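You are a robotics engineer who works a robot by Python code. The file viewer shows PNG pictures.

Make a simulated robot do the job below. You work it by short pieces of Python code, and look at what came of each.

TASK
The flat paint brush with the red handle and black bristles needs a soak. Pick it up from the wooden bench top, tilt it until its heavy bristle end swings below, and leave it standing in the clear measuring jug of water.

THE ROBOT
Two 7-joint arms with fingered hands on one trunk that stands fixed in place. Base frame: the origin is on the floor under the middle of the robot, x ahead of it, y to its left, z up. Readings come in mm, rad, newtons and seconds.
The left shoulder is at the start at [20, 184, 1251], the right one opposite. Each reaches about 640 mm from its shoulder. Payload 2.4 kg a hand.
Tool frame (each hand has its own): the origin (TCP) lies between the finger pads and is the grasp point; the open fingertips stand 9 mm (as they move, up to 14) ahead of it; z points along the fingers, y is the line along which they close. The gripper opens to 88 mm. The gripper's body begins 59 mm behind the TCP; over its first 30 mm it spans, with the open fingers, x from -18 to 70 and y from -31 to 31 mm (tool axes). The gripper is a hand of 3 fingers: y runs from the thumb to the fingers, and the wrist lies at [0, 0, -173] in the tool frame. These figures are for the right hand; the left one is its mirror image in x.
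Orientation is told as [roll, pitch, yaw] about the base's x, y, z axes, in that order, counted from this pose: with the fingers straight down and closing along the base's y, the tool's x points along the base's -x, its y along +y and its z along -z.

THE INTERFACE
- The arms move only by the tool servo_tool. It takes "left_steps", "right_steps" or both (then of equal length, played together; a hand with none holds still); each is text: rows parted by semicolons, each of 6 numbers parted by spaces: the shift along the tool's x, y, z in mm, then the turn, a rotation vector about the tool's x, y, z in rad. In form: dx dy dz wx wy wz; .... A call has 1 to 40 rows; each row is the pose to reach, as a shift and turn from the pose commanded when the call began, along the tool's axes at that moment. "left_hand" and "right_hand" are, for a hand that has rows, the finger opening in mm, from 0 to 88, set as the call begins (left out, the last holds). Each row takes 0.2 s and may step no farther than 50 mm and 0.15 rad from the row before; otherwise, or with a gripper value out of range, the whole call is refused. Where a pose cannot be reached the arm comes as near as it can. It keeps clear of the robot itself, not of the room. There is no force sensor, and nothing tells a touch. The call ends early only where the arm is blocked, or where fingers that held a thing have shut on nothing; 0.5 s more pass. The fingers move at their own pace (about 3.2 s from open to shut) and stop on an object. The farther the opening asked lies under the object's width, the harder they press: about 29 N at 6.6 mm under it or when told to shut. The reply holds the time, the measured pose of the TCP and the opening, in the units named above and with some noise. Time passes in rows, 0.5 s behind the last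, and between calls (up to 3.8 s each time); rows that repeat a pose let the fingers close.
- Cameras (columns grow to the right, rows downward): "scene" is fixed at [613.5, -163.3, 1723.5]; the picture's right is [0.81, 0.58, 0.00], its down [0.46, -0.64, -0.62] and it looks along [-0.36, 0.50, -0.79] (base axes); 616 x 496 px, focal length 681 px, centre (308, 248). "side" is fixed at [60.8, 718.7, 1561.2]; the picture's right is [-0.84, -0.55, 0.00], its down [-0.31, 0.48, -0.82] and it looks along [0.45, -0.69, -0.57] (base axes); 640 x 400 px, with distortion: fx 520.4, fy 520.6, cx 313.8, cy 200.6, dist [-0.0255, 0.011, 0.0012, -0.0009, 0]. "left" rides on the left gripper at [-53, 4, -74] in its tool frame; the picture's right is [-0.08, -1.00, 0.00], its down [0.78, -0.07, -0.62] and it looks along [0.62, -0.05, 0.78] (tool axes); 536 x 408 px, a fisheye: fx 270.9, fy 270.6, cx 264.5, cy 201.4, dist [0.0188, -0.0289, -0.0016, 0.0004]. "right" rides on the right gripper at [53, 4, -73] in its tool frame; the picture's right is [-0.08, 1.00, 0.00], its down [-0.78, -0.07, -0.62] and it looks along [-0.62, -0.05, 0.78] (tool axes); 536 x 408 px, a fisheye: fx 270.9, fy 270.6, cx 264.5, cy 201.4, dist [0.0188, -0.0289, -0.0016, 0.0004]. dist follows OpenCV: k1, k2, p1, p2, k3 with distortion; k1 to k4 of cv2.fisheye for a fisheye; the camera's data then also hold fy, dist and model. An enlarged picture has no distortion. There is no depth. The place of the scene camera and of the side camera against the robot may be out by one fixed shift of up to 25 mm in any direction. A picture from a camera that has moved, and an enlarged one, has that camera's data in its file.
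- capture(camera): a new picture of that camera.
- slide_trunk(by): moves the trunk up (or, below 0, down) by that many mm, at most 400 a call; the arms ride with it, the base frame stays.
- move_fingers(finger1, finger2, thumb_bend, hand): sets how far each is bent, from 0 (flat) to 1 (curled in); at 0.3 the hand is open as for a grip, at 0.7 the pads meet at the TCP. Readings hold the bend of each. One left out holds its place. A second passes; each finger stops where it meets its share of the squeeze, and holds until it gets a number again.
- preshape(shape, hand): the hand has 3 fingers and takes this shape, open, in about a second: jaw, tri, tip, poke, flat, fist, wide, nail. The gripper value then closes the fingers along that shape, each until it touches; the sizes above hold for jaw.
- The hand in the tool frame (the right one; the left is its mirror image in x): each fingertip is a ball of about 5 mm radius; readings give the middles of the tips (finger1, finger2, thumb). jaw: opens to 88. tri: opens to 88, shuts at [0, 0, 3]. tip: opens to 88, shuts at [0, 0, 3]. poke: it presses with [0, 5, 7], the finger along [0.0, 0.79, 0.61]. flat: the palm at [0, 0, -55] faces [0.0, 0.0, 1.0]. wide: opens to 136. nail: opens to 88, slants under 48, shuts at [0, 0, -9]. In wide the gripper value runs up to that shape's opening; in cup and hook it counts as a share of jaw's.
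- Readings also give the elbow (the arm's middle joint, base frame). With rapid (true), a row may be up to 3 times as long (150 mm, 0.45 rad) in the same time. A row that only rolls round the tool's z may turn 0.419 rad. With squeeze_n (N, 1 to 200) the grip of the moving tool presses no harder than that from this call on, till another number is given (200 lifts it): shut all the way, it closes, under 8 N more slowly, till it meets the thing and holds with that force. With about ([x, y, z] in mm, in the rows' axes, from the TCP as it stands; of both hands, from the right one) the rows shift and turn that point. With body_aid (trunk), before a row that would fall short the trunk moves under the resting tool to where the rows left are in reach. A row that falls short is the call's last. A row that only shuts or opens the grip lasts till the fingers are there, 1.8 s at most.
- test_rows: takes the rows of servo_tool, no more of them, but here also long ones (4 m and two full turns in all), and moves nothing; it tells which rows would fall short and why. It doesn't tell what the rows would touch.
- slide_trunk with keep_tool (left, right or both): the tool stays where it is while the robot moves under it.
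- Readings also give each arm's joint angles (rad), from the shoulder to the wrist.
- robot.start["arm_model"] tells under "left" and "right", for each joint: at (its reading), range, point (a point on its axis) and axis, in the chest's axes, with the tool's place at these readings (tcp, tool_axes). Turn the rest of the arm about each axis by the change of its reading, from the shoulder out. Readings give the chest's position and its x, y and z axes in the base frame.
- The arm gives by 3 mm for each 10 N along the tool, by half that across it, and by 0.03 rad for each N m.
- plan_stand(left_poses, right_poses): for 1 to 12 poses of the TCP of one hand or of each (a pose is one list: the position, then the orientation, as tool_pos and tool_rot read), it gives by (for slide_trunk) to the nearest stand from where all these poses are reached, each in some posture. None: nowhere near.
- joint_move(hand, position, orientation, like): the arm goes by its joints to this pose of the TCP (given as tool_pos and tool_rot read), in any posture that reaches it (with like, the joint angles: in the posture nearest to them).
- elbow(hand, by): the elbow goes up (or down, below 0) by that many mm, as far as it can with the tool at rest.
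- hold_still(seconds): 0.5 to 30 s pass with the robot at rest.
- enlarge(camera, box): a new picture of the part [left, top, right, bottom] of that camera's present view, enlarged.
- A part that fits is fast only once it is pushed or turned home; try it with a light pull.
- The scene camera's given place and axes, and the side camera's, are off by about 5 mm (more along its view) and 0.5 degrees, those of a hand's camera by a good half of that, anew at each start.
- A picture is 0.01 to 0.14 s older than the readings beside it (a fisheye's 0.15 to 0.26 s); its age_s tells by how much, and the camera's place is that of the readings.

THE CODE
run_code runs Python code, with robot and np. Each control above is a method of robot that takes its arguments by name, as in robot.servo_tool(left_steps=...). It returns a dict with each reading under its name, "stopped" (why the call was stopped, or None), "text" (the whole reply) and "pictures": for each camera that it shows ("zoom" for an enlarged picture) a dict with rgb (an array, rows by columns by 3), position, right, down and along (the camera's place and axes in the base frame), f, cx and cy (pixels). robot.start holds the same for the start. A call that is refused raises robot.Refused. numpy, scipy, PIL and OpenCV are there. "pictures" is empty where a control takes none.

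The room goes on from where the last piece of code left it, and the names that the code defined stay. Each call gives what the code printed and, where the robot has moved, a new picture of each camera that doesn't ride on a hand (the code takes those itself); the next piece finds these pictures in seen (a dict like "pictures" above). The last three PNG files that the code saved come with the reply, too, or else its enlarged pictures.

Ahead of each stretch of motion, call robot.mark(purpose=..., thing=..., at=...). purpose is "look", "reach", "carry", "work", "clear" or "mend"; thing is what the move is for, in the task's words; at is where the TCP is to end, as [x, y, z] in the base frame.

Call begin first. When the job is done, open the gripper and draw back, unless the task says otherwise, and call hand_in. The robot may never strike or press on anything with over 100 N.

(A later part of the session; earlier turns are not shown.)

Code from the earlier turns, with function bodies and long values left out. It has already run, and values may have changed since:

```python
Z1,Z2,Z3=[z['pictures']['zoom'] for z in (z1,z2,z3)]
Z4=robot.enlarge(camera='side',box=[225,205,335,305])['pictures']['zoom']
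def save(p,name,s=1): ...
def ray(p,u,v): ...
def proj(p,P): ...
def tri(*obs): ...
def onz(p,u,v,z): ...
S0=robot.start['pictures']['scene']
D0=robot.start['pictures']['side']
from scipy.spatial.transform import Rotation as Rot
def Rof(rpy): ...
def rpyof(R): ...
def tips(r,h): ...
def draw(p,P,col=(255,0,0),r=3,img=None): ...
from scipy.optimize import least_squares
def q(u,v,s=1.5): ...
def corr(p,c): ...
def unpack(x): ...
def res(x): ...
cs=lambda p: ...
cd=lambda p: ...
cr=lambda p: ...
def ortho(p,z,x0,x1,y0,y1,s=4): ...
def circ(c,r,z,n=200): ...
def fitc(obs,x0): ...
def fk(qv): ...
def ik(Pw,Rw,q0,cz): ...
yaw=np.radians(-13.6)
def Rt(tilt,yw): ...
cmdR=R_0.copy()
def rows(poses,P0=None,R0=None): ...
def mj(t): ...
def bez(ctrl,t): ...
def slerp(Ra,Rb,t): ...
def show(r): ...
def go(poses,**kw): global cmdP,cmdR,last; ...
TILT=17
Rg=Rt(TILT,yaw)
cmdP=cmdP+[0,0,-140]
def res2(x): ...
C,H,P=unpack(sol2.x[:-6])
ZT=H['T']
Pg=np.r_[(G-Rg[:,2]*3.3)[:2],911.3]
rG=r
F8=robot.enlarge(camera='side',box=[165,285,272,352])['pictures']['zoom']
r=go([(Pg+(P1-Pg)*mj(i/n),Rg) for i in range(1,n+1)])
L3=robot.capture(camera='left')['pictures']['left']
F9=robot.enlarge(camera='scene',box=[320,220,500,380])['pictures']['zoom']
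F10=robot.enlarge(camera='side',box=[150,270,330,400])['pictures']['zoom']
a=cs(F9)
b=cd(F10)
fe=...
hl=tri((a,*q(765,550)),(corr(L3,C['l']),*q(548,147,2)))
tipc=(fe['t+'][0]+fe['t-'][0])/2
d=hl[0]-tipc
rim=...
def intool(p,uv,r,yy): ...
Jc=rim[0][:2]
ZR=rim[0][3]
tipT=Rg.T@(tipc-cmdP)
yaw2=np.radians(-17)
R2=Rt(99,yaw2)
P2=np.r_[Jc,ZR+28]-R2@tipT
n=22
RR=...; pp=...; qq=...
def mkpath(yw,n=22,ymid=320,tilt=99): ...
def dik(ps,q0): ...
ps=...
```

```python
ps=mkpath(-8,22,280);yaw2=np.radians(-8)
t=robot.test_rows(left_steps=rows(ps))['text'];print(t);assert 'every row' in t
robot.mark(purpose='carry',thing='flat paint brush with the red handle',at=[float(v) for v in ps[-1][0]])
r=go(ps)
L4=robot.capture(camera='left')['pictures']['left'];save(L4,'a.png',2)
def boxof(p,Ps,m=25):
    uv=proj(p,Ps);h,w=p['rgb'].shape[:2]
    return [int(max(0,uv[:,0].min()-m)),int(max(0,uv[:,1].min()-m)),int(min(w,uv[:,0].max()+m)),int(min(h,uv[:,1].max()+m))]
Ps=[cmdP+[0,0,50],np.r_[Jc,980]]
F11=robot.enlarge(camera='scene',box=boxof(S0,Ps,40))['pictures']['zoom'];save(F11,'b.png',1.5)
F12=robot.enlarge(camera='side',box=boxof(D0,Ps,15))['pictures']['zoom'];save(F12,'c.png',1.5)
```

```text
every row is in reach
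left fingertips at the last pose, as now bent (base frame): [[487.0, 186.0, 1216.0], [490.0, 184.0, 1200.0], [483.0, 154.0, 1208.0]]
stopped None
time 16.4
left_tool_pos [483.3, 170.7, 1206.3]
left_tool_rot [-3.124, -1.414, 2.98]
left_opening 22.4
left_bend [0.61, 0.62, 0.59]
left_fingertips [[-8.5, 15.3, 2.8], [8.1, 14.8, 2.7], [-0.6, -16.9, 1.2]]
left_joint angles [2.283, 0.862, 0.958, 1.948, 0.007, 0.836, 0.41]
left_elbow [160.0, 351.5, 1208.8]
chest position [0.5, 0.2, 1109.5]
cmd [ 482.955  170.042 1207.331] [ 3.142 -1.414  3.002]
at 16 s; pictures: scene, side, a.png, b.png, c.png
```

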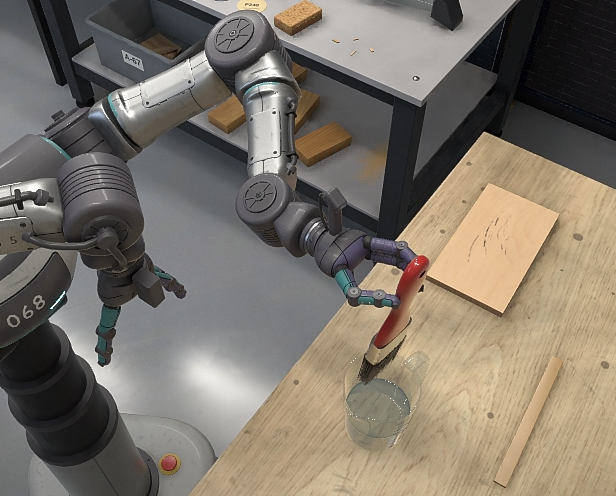

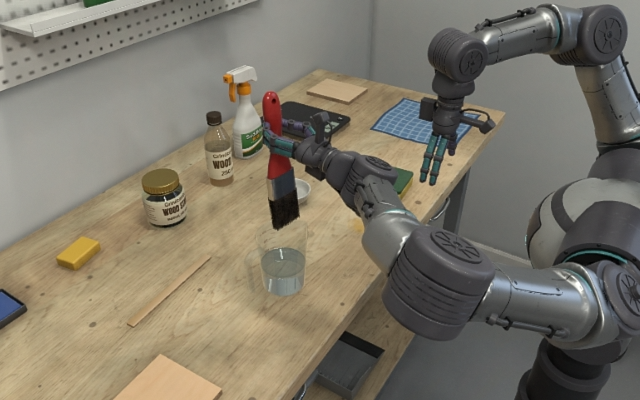

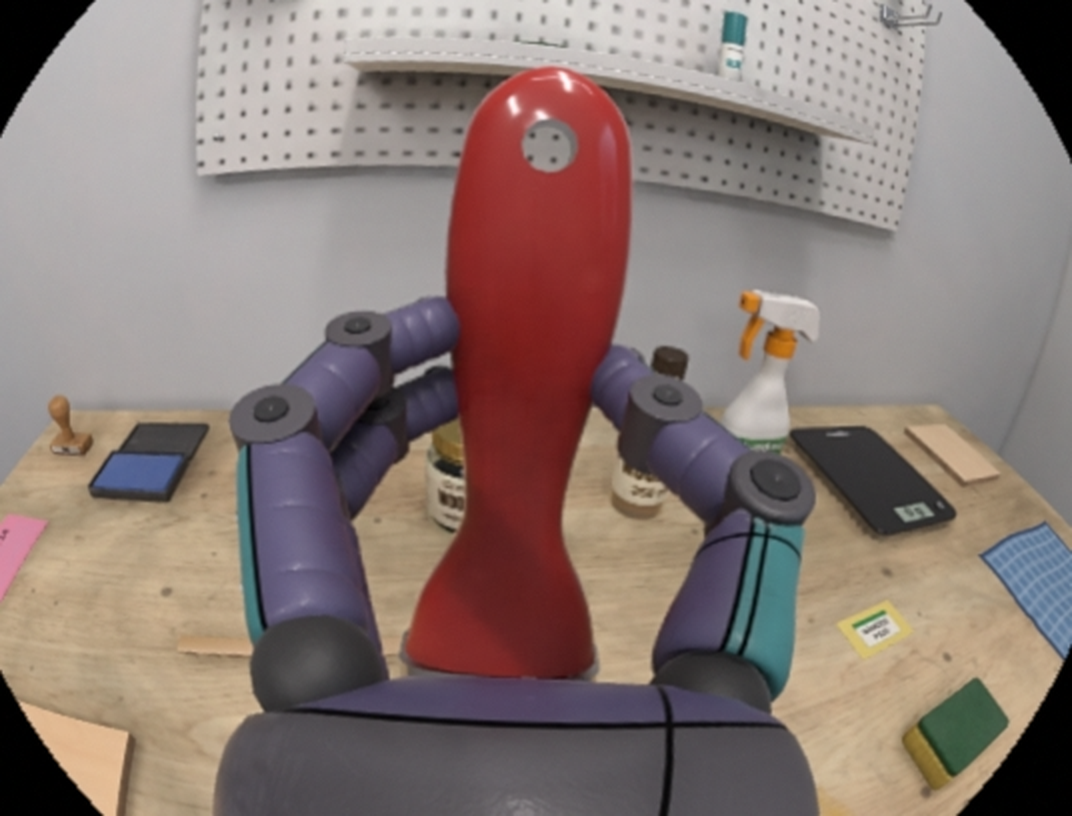

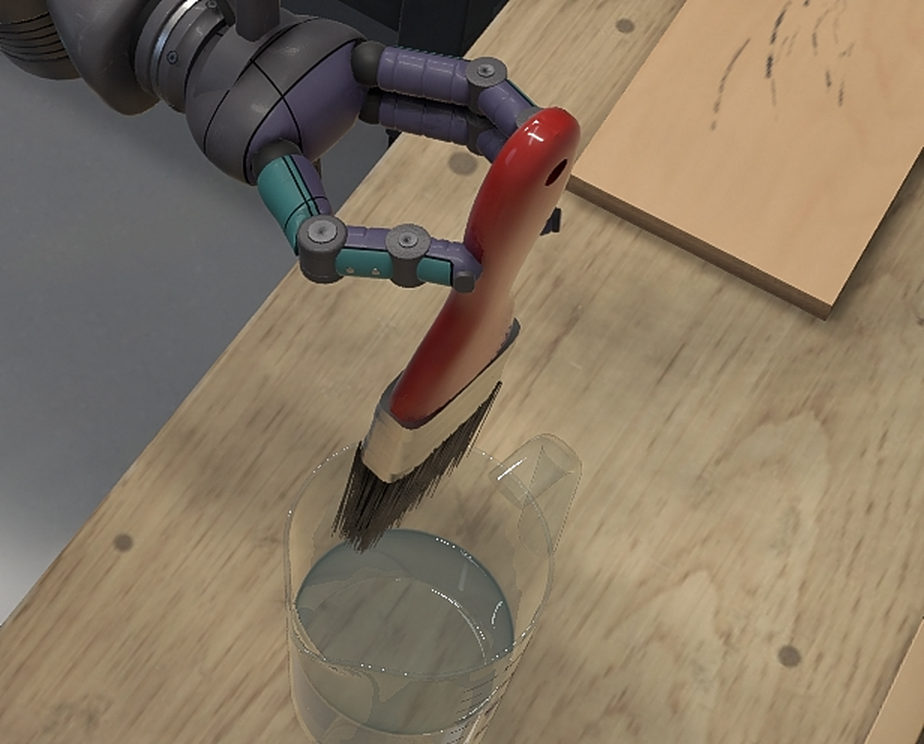

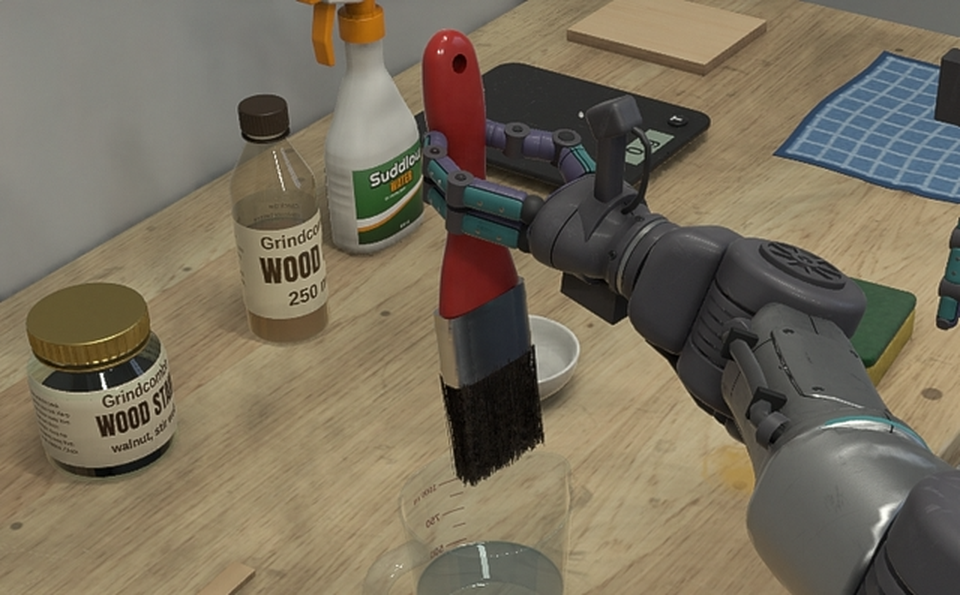

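```python
# brush frame: origin hole centre, u to handle end, v left, w the face toward the hand
prof=[(11,3,3),(8,9,5),(0,13.5,6),(-23,15,6),(-42,12.8,6),(-66,9.8,6),(-78,11.5,6),(-95,18.5,6.5),(-115,24,7),(-115.5,25,8),(-152,25,8),(-153,25.5,7),(-209,26.5,7)]
def bpts():
    o=[];us=np.arange(11,-209.1,-5);pr=np.array(prof)[::-1]
    for u in us:
        hv,hw=np.interp(u,pr[:,0],pr[:,1]),np.interp(u,pr[:,0],pr[:,2])
        for sv in(1,-1):
            for sw in(1,-1):o.append((u,sv*hv,sw*hw))
    return np.array(o)
BP=bpts()
def fitb(obs,P0,R0):
    def f(x):
        R=Rot.from_rotvec(x[3:]).as_matrix()@R0;o=[]
        for p,uv,b in obs:
            oo,d=ray(p,*uv);o+=list(np.cross(x[:3]+R@np.array(b,float)-oo,d))
        return np.r_[o,x[3:]*5]
    s=least_squares(f,np.r_[P0,0,0,0]);return s.x[:3],Rot.from_rotvec(s.x[3:]).as_matrix()@R0,np.linalg.norm(s.fun[:-3].reshape(-1,3),axis=1)
Rb0=Rot.from_euler('z',yaw).as_matrix();RbT=Rg.T@Rb0;PbT=Rg.T@(np.array([533.5,314,907.6])-Pg)
a=cs(F11);b=cd(F12)
obs=[(a,q(556,172),(0,0,-6)),(b,q(460,63),(0,0,6)),(corr(L4,C['l']),q(549,146,2),(0,0,6)),
(b,q(450,319),(-115.5,22.5,7.5)),(b,q(520,283),(-115.5,-22.5,7.5)),(b,q(457,388),(-152,23,7.5)),(b,q(531,348),(-152,-23,7.5)),
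(b,q(470,483),(-209,26.5,6)),(b,q(544,441),(-209,-26.5,6)),(a,q(348,538),(-209,-26.5,0)),(a,q(394,423),(-115.5,-25,0)),(a,q(374,472),(-152,-25,0))]
Pb,Rb,e=fitb(obs,cmdP+cmdR@PbT,cmdR@RbT);print(Pb,Rb,e)
print('tip',Pb+Rb@[-209,0,0])
RbT=cmdR.T@Rb;PbT=cmdR.T@(Pb-cmdP);print(RbT,PbT)
save(draw(a,Pb+BP@Rb.T,(0,255,0),1),'a.png',1.5);save(draw(b,Pb+BP@Rb.T,(0,255,0),1),'b.png',1.5)
F13=robot.enlarge(camera='side',box=[230,235,337,302])['pictures']['zoom']
im=draw(cd(F13),circ(Jc,37.5,ZT,40),r=1);save(im,'c.png',1.5)
```

```text
[ 492.276  168.398 1245.873] [[ 0.106  0.205 -0.973]
 [-0.028  0.979  0.204]
 [ 0.994  0.006  0.11 ]] [0.353 0.929 1.744 1.484 1.732 2.029 0.341 2.962 0.512 2.089 2.034 1.353]
tip [ 470.03   174.333 1038.145]
[[-0.965  0.005 -0.264]
 [-0.013  0.998  0.066]
 [ 0.263  0.067 -0.962]] [-36.588  -0.331  15.372]
at 16 s; pictures: a.png, b.png, c.png
```

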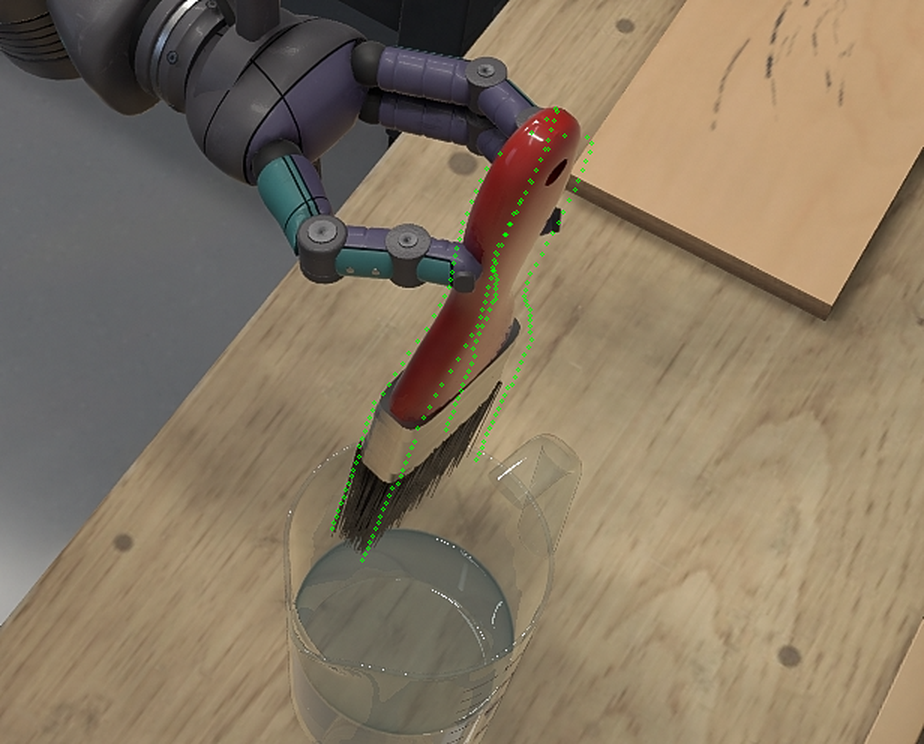

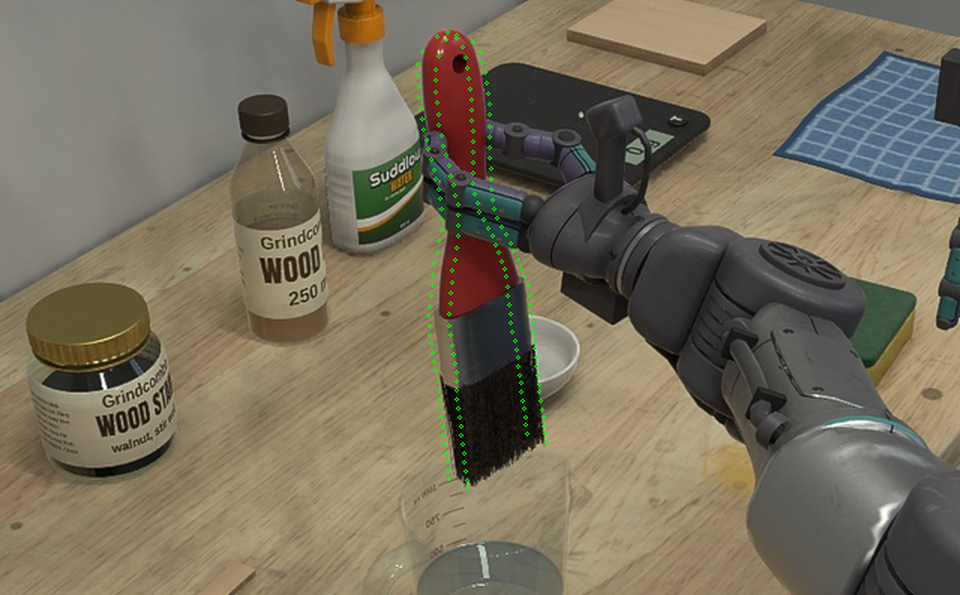

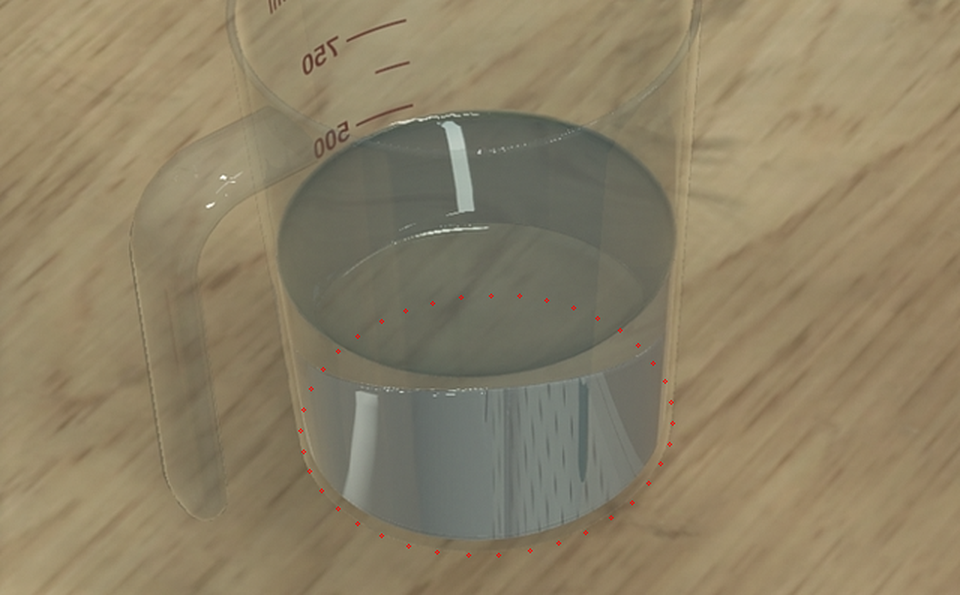

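```python
tipT=PbT+RbT@[-209,0,0];tip0=cmdP+cmdR@tipT
dirv=-Rb[:,2].copy();dirv[2]=0;dirv/=np.linalg.norm(dirv);side=np.cross([0,0,1],dirv)
def Rbr(lean):
    l=np.radians(lean);u=dirv*np.sin(l)+np.array([0,0,np.cos(l)]);return np.c_[u,side,np.cross(u,side)]
Rf=Rbr(21.5)@RbT.T;tipf=np.r_[Jc,906.0]-12*dirv
ZF=ZT+3
def clear(p,R):
    W=p+(PbT+BP@RbT.T)@R.T;m=W[:,2]<ZR+2
    rin=35.5+(W[:,2]-ZF)/(ZR-ZF)*7.5;g=rin-np.linalg.norm(W[:,:2]-Jc,axis=1)
    hb=p+np.array([[38,y,z] for y in(-8,8) for z in(-66,-100)]+[[45,0,-130]])@R.T
    return (g[m].min().round(1) if m.any() else None,g[-4:].min().round(1),(W[:,2].min()-ZF).round(1),(hb[:,2].min()-ZR).round(1))
n=16;ps=[]
for i in range(1,n+1):
    s=mj((i/n)**.85);R=slerp(cmdR,Rf,mj(i/n));ps.append((tip0+(tipf-tip0)*s-R@tipT,R));print(ps[-1][0],clear(*ps[-1]))
print(robot.test_rows(left_steps=rows(ps))['text'])
Q=dik(ps,r['left_joint angles']);print(Q[-1],fk(Q[-1])[2]+[0,0,1110])
```

```text
[ 483.367  169.997 1203.957] (None, np.float64(13.2), np.float64(131.4), np.float64(130.9))
[ 484.595  169.835 1196.924] (None, np.float64(12.7), np.float64(124.5), np.float64(124.9))
[ 486.541  169.56  1187.622] (None, np.float64(12.0), np.float64(115.3), np.float64(117.2))
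[ 489.092  169.187 1176.778] (np.float64(11.2), np.float64(11.2), np.float64(104.7), np.float64(108.4))
[ 492.129  168.732 1164.915] (np.float64(10.4), np.float64(10.4), np.float64(93.1), np.float64(99.1))
[ 495.529  168.215 1152.455] (np.float64(9.5), np.float64(9.5), np.float64(81.1), np.float64(89.4))
[ 499.167  167.655 1139.764] (np.float64(8.6), np.float64(8.6), np.float64(69.0), np.float64(79.8))
[ 502.92   167.072 1127.176] (np.float64(7.7), np.float64(7.7), np.float64(57.1), np.float64(70.4))
[ 506.664  166.487 1115.002] (np.float64(6.9), np.float64(6.9), np.float64(45.7), np.float64(61.4))
[ 510.278  165.919 1103.544] (np.float64(6.1), np.float64(6.1), np.float64(35.1), np.float64(53.0))
[ 513.645  165.387 1093.093] (np.float64(5.4), np.float64(5.4), np.float64(25.5), np.float64(45.5))
[ 516.648  164.911 1083.936] (np.float64(4.8), np.float64(4.8), np.float64(17.2), np.float64(39.0))
[ 519.176  164.508 1076.355] (np.float64(4.3), np.float64(4.3), np.float64(10.4), np.float64(33.7))
[ 521.119  164.198 1070.622] (np.float64(3.9), np.float64(3.9), np.float64(5.3), np.float64(29.7))
[ 522.366  163.998 1067.001] (np.float64(3.5), np.float64(3.7), np.float64(2.1), np.float64(27.2))
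[ 522.807  163.928 1065.741] (np.float64(2.7), np.float64(3.6), np.float64(1.0), np.float64(26.3))
every row is in reach
left fingertips at the last pose, as now bent (base frame): [[529.0, 179.0, 1074.0], [527.0, 179.0, 1058.0], [523.0, 147.0, 1066.0]]
[ 1.981  0.723  0.888  1.761 -0.06   0.779  0.507] [[  19.7    123.1   1110.2  ]
 [  19.695  184.2   1110.202]
 [  69.046  231.716 1131.615]
 [ 203.091  327.269 1171.97 ]
 [ 265.316  292.26  1147.886]
 [ 352.355  187.686 1084.323]
 [ 406.51   180.135 1078.388]]
at 16 s; pictures: scene, side
```

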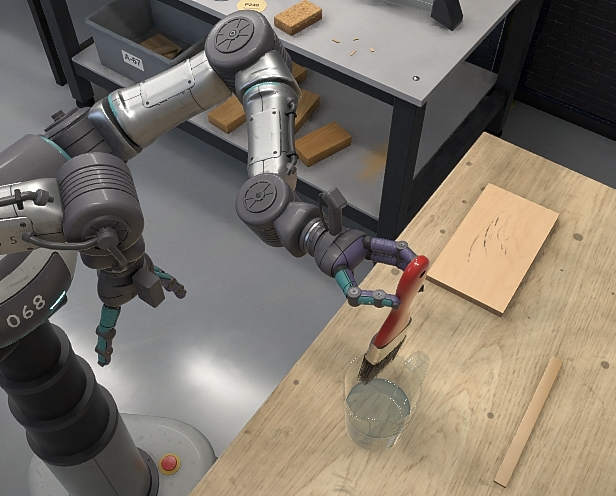

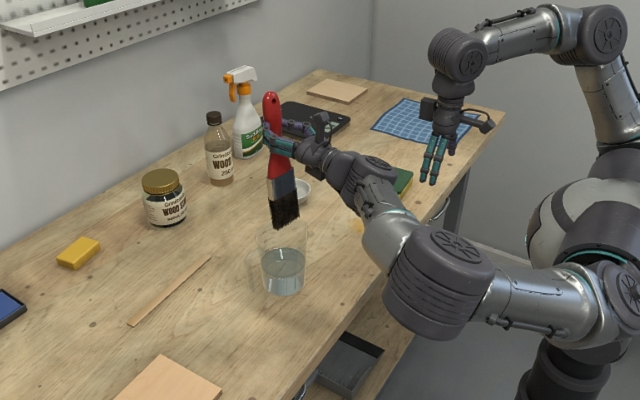

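```python
robot.mark(purpose='carry',thing='flat paint brush with the red handle',at=[float(v) for v in ps[-1][0]])
r=go(ps)
L5=robot.capture(camera='left')['pictures']['left'];save(L5,'a.png',2)
Ps=[cmdP+[15,0,50],np.r_[Jc,890]]
F14=robot.enlarge(camera='scene',box=boxof(S0,Ps,40))['pictures']['zoom']
F15=robot.enlarge(camera='side',box=boxof(D0,Ps,15))['pictures']['zoom']
W=cmdP+(PbT+BP@RbT.T)@cmdR.T
for p,nm in((cs(F14),'b.png'),(cd(F15),'c.png')):
    im=draw(p,W[-4:],(0,255,0),1);im=draw(p,circ(Jc,45,ZR,24),r=1,img=im);save(im,nm,1.7)
```

```text
stopped None
time 20.1
left_tool_pos [523.0, 164.1, 1066.9]
left_tool_rot [0.102, -1.468, -0.236]
left_opening 22.8
left_bend [0.6, 0.62, 0.59]
left_fingertips [[-8.5, 15.3, 2.8], [7.4, 14.2, 3.2], [-0.6, -16.9, 1.2]]
left_joint angles [1.988, 0.721, 0.881, 1.765, -0.061, 0.787, 0.515]
left_elbow [206.2, 324.1, 1172.0]
chest position [0.5, 0.1, 1109.5]
cmd [ 522.807  163.928 1065.741] [ 0.11  -1.462 -0.249]
at 20 s; pictures: scene, side, a.png, b.png, c.png
```

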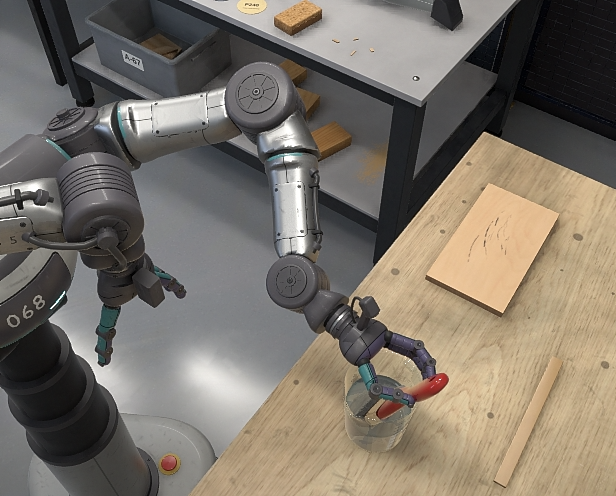

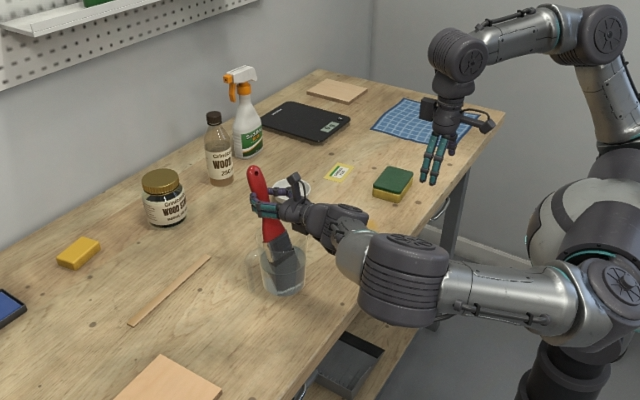

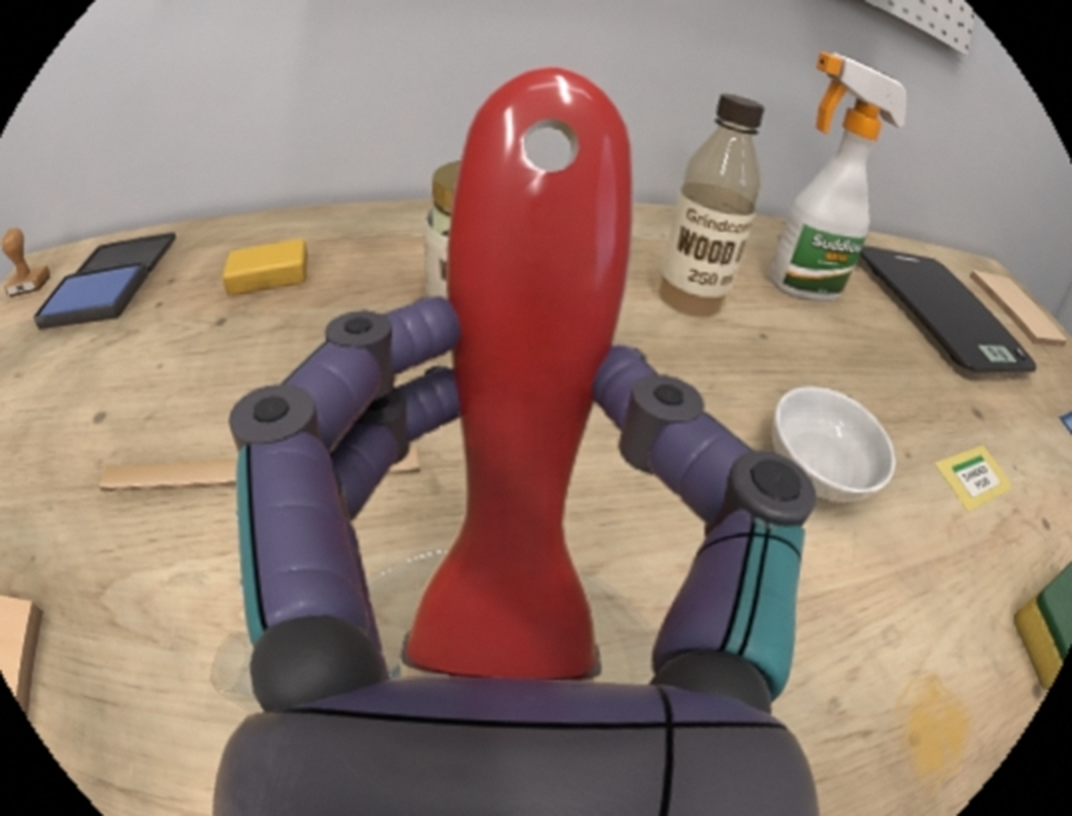

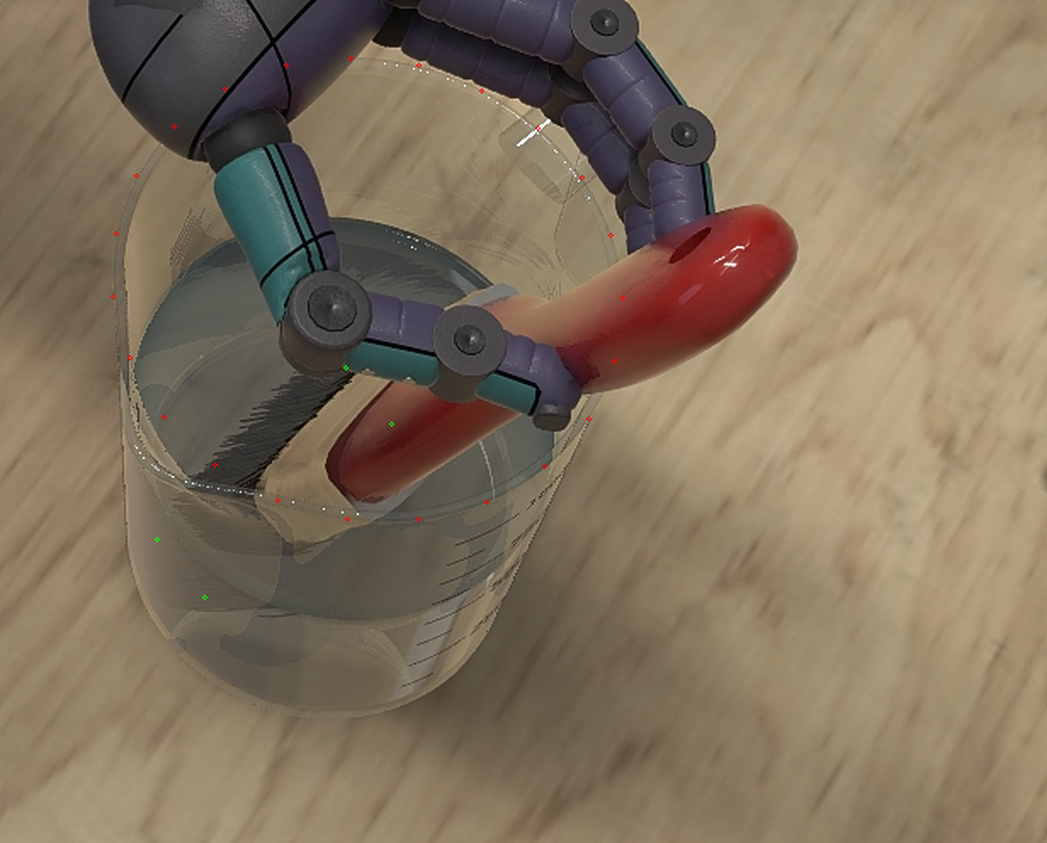

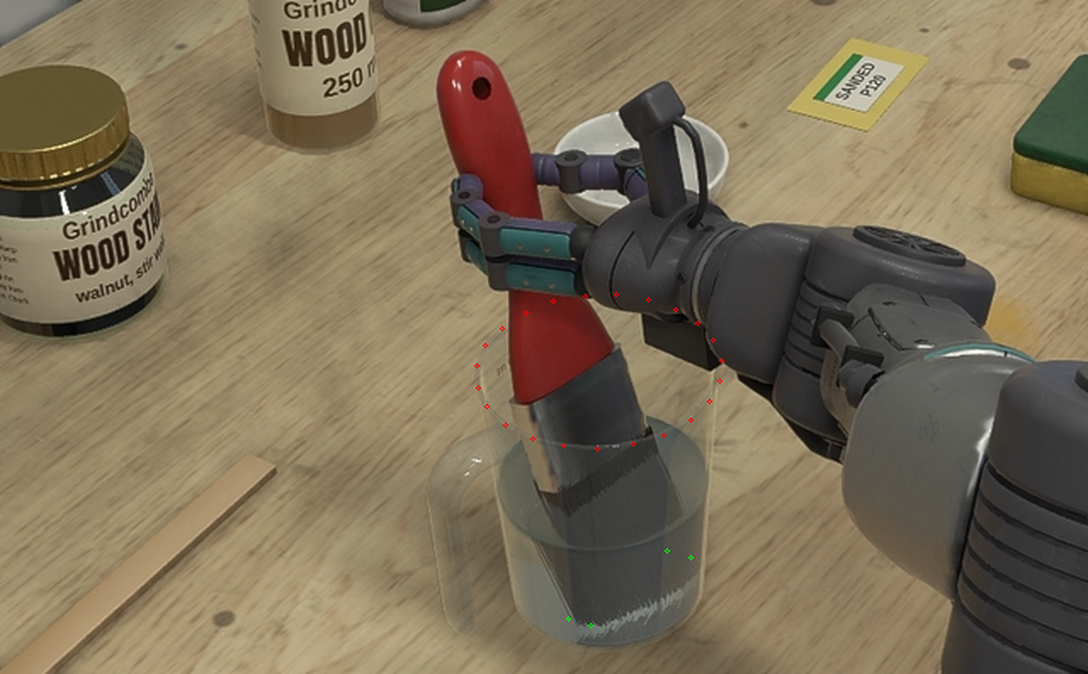

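```python
Pe=np.array([410.,215,1170]);P0=cmdP.copy();Rr=cmdR.copy();Re=Rt(70,np.radians(-8))
n=10
back=[(bez([P0,P0-Rr[:,2]*70+[0,0,15],Pe],mj(i/n)),slerp(Rr,Re,mj(i/n)**2)) for i in range(1,n+1)]
t=robot.test_rows(left_steps=rows(back))['text'];print(t);assert 'every row' in t
robot.mark(purpose='clear',thing='flat paint brush with the red handle',at=[float(v) for v in Pe])
r=go([(P0,Rr)],left_hand=56)
assert r['stopped'] is None and r['left_opening']>45
r=go(back)
Ps=[P0+[25,0,50],np.r_[Jc,890]]
F16=robot.enlarge(camera='scene',box=boxof(S0,Ps,45))['pictures']['zoom']
F17=robot.enlarge(camera='side',box=boxof(D0,Ps,15))['pictures']['zoom']
L6=robot.capture(camera='left')['pictures']['left'];save(L6,'a.png',2)
for p,nm in((cs(F16),'b.png'),(cd(F17),'c.png')):
    save(draw(p,circ(Jc,45,ZR,24),r=1),nm,1.7)
```

```text
every row is in reach
left fingertips at the last pose, as now bent (base frame): [[418.0, 230.0, 1177.0], [412.0, 229.0, 1162.0], [410.0, 198.0, 1170.0]]
stopped None
time 21.6
left_tool_pos [522.9, 164.1, 1067.0]
left_tool_rot [0.1, -1.468, -0.236]
left_opening 54.0
left_bend [0.45, 0.44, 0.47]
left_fingertips [[-8.3, 33.0, 2.4], [8.1, 32.7, 4.7], [0.4, -34.2, 2.7]]
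left_joint angles [1.988, 0.721, 0.881, 1.765, -0.061, 0.787, 0.515]
left_elbow [206.2, 324.1, 1172.0]
chest position [0.5, 0.1, 1109.5]
cmd [ 522.807  163.928 1065.741] [ 0.11  -1.462 -0.249]
stopped None
time 24.1
left_tool_pos [410.0, 215.2, 1169.8]
left_tool_rot [0.015, -1.222, -0.156]
left_opening 54.2
left_bend [0.45, 0.44, 0.47]
left_fingertips [[-8.3, 33.0, 2.4], [7.8, 33.4, 4.6], [0.4, -34.2, 2.7]]
left_joint angles [2.761, 1.089, 0.719, 2.162, 1.019, 0.761, -0.361]
left_elbow [86.4, 387.6, 1219.4]
chest position [0.9, -0.5, 1110.5]
cmd [ 410.  215. 1170.] [ 0.    -1.222 -0.14 ]
at 24 s; pictures: scene, side, a.png, b.png, c.png
```

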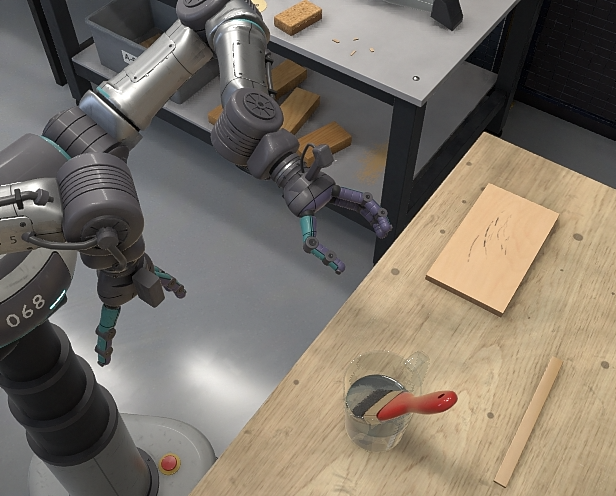

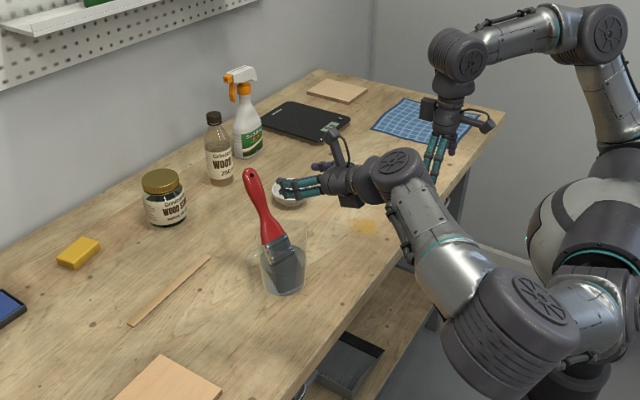

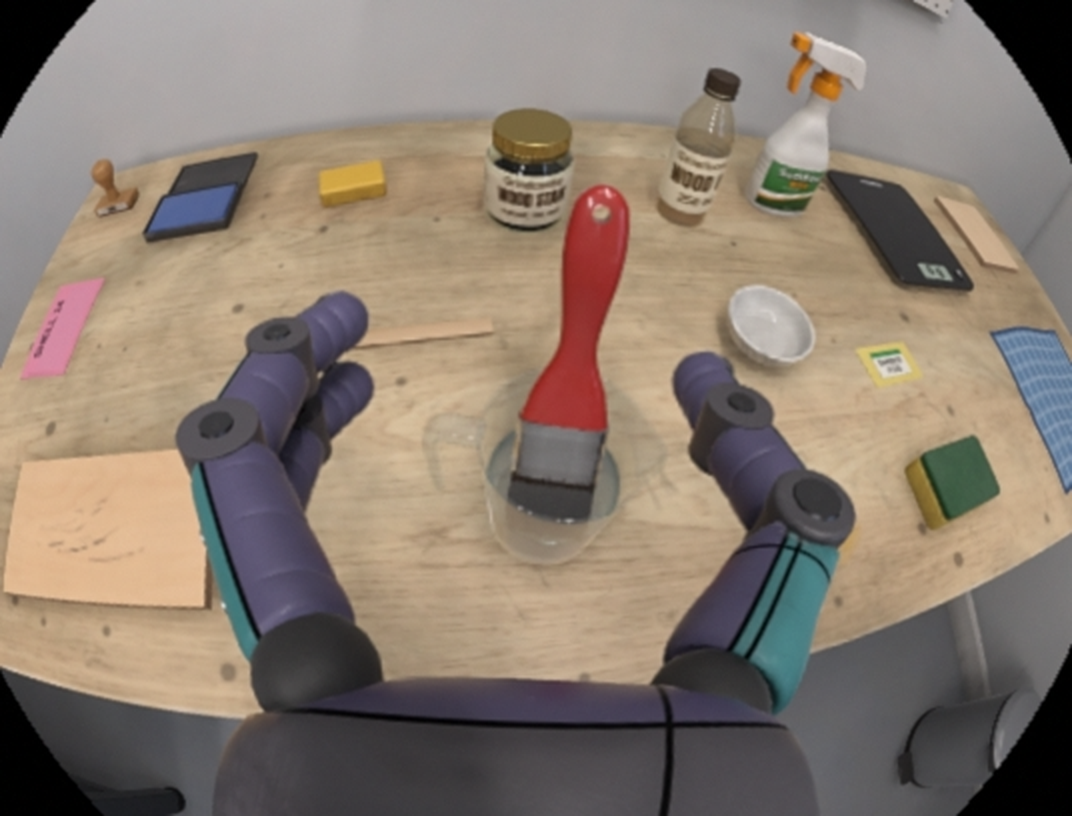

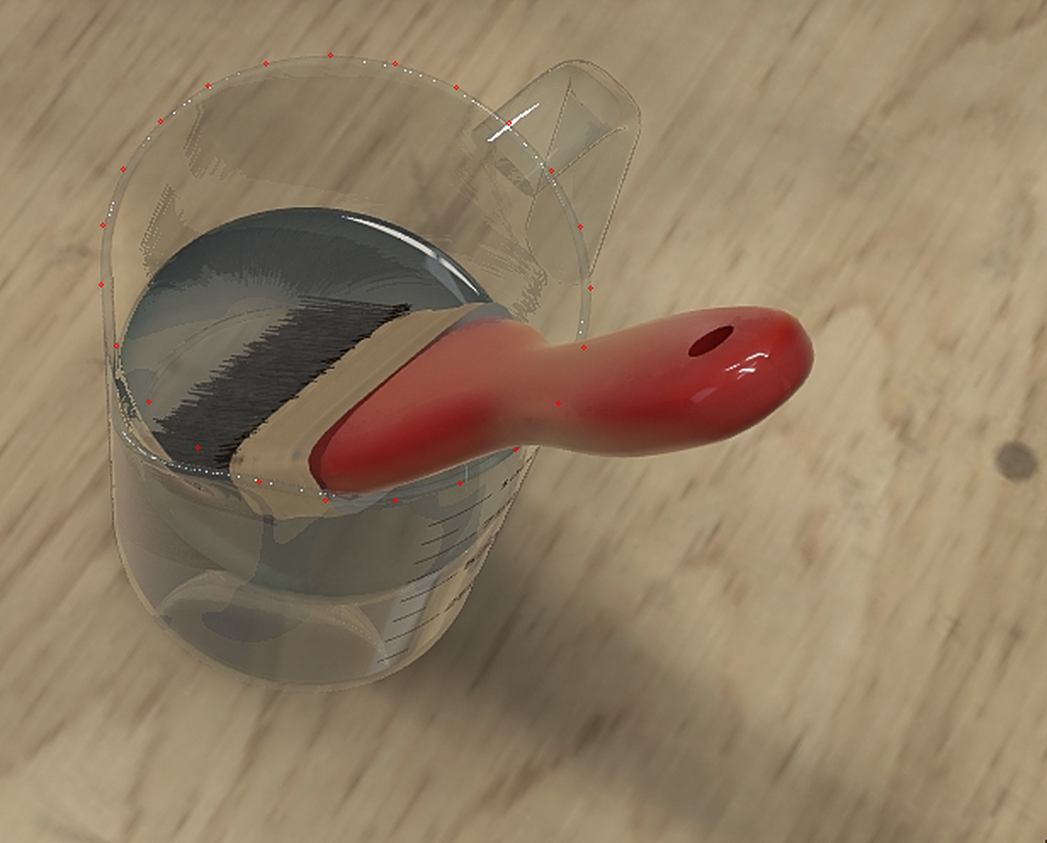

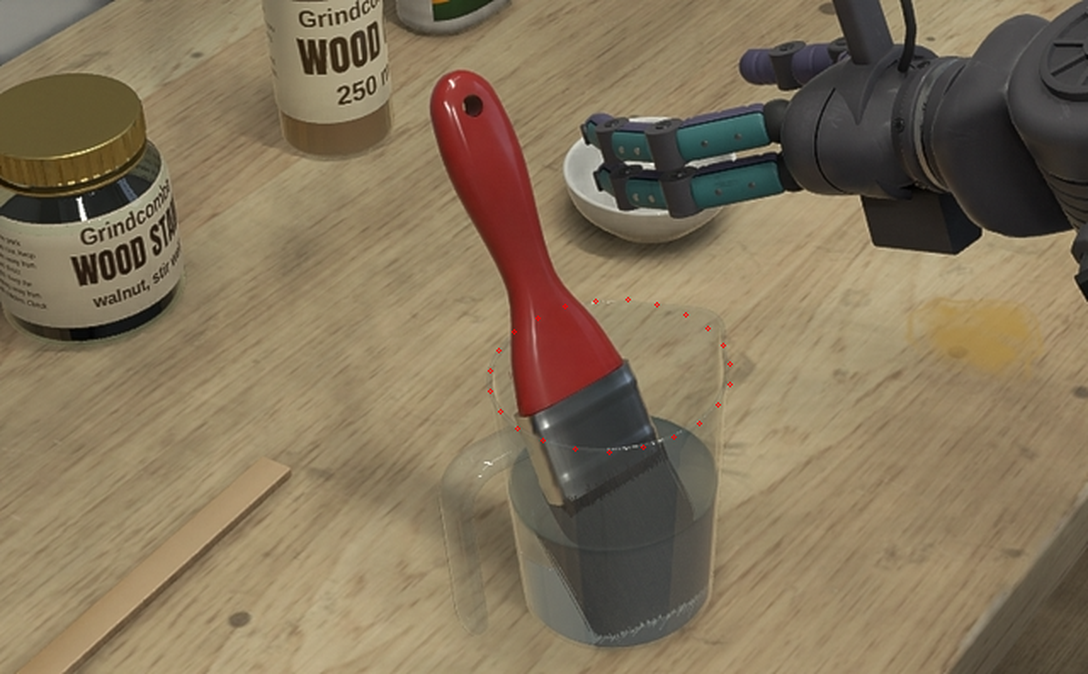

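```python
a=cs(F16);b=cd(F17);l=corr(L6,C['l'])
obs=[(a,q(711,341,1.7),(0,0,6)),(b,q(472,105,1.7),(0,0,6)),(l,q(601,213,2),(0,0,6)),(b,q(531,415,1.7),(-115.5,22.5,7.5)),(b,q(622,365,1.7),(-115.5,-22.5,7.5)),(l,q(521,422,2),(-115.5,22.5,7.5)),(l,q(605,430,2),(-115.5,-22.5,7.5)),(a,q(312,480,1.7),(-115.5,-25,0))]
Pb2,Rb2,e=fitb(obs,np.array([555,160,1090.]),Rbr(25));print(Pb2,np.degrees(np.arccos(Rb2[2,0])),'tip',Pb2+Rb2@[-209,0,0],e)
F18=robot.enlarge(camera='side',box=boxof(D0,Ps,15))['pictures']['zoom']
def redc(p):
    im=p['rgb'].astype(int);m=(im[...,0]>2*im[...,1])&(im[...,0]>70);return np.argwhere(m).mean(0)
print(redc(F17),redc(F18))
```

```text
[ 554.977  155.907 1091.357] 27.824479536528347 tip [460.386 179.768 906.521] [1.656 0.954 2.151 1.644 1.815 1.136 4.382 3.52 ]
[146.57  304.748] [146.665 304.778]
at 24 s; pictures: 070_zoom.png
```

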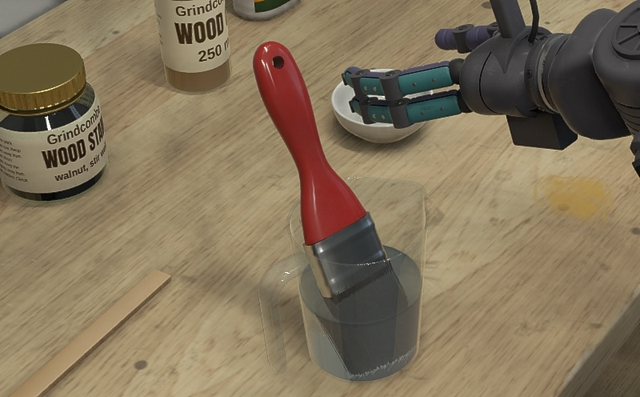

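Request:
hand_in()

```text
Handed in.
```

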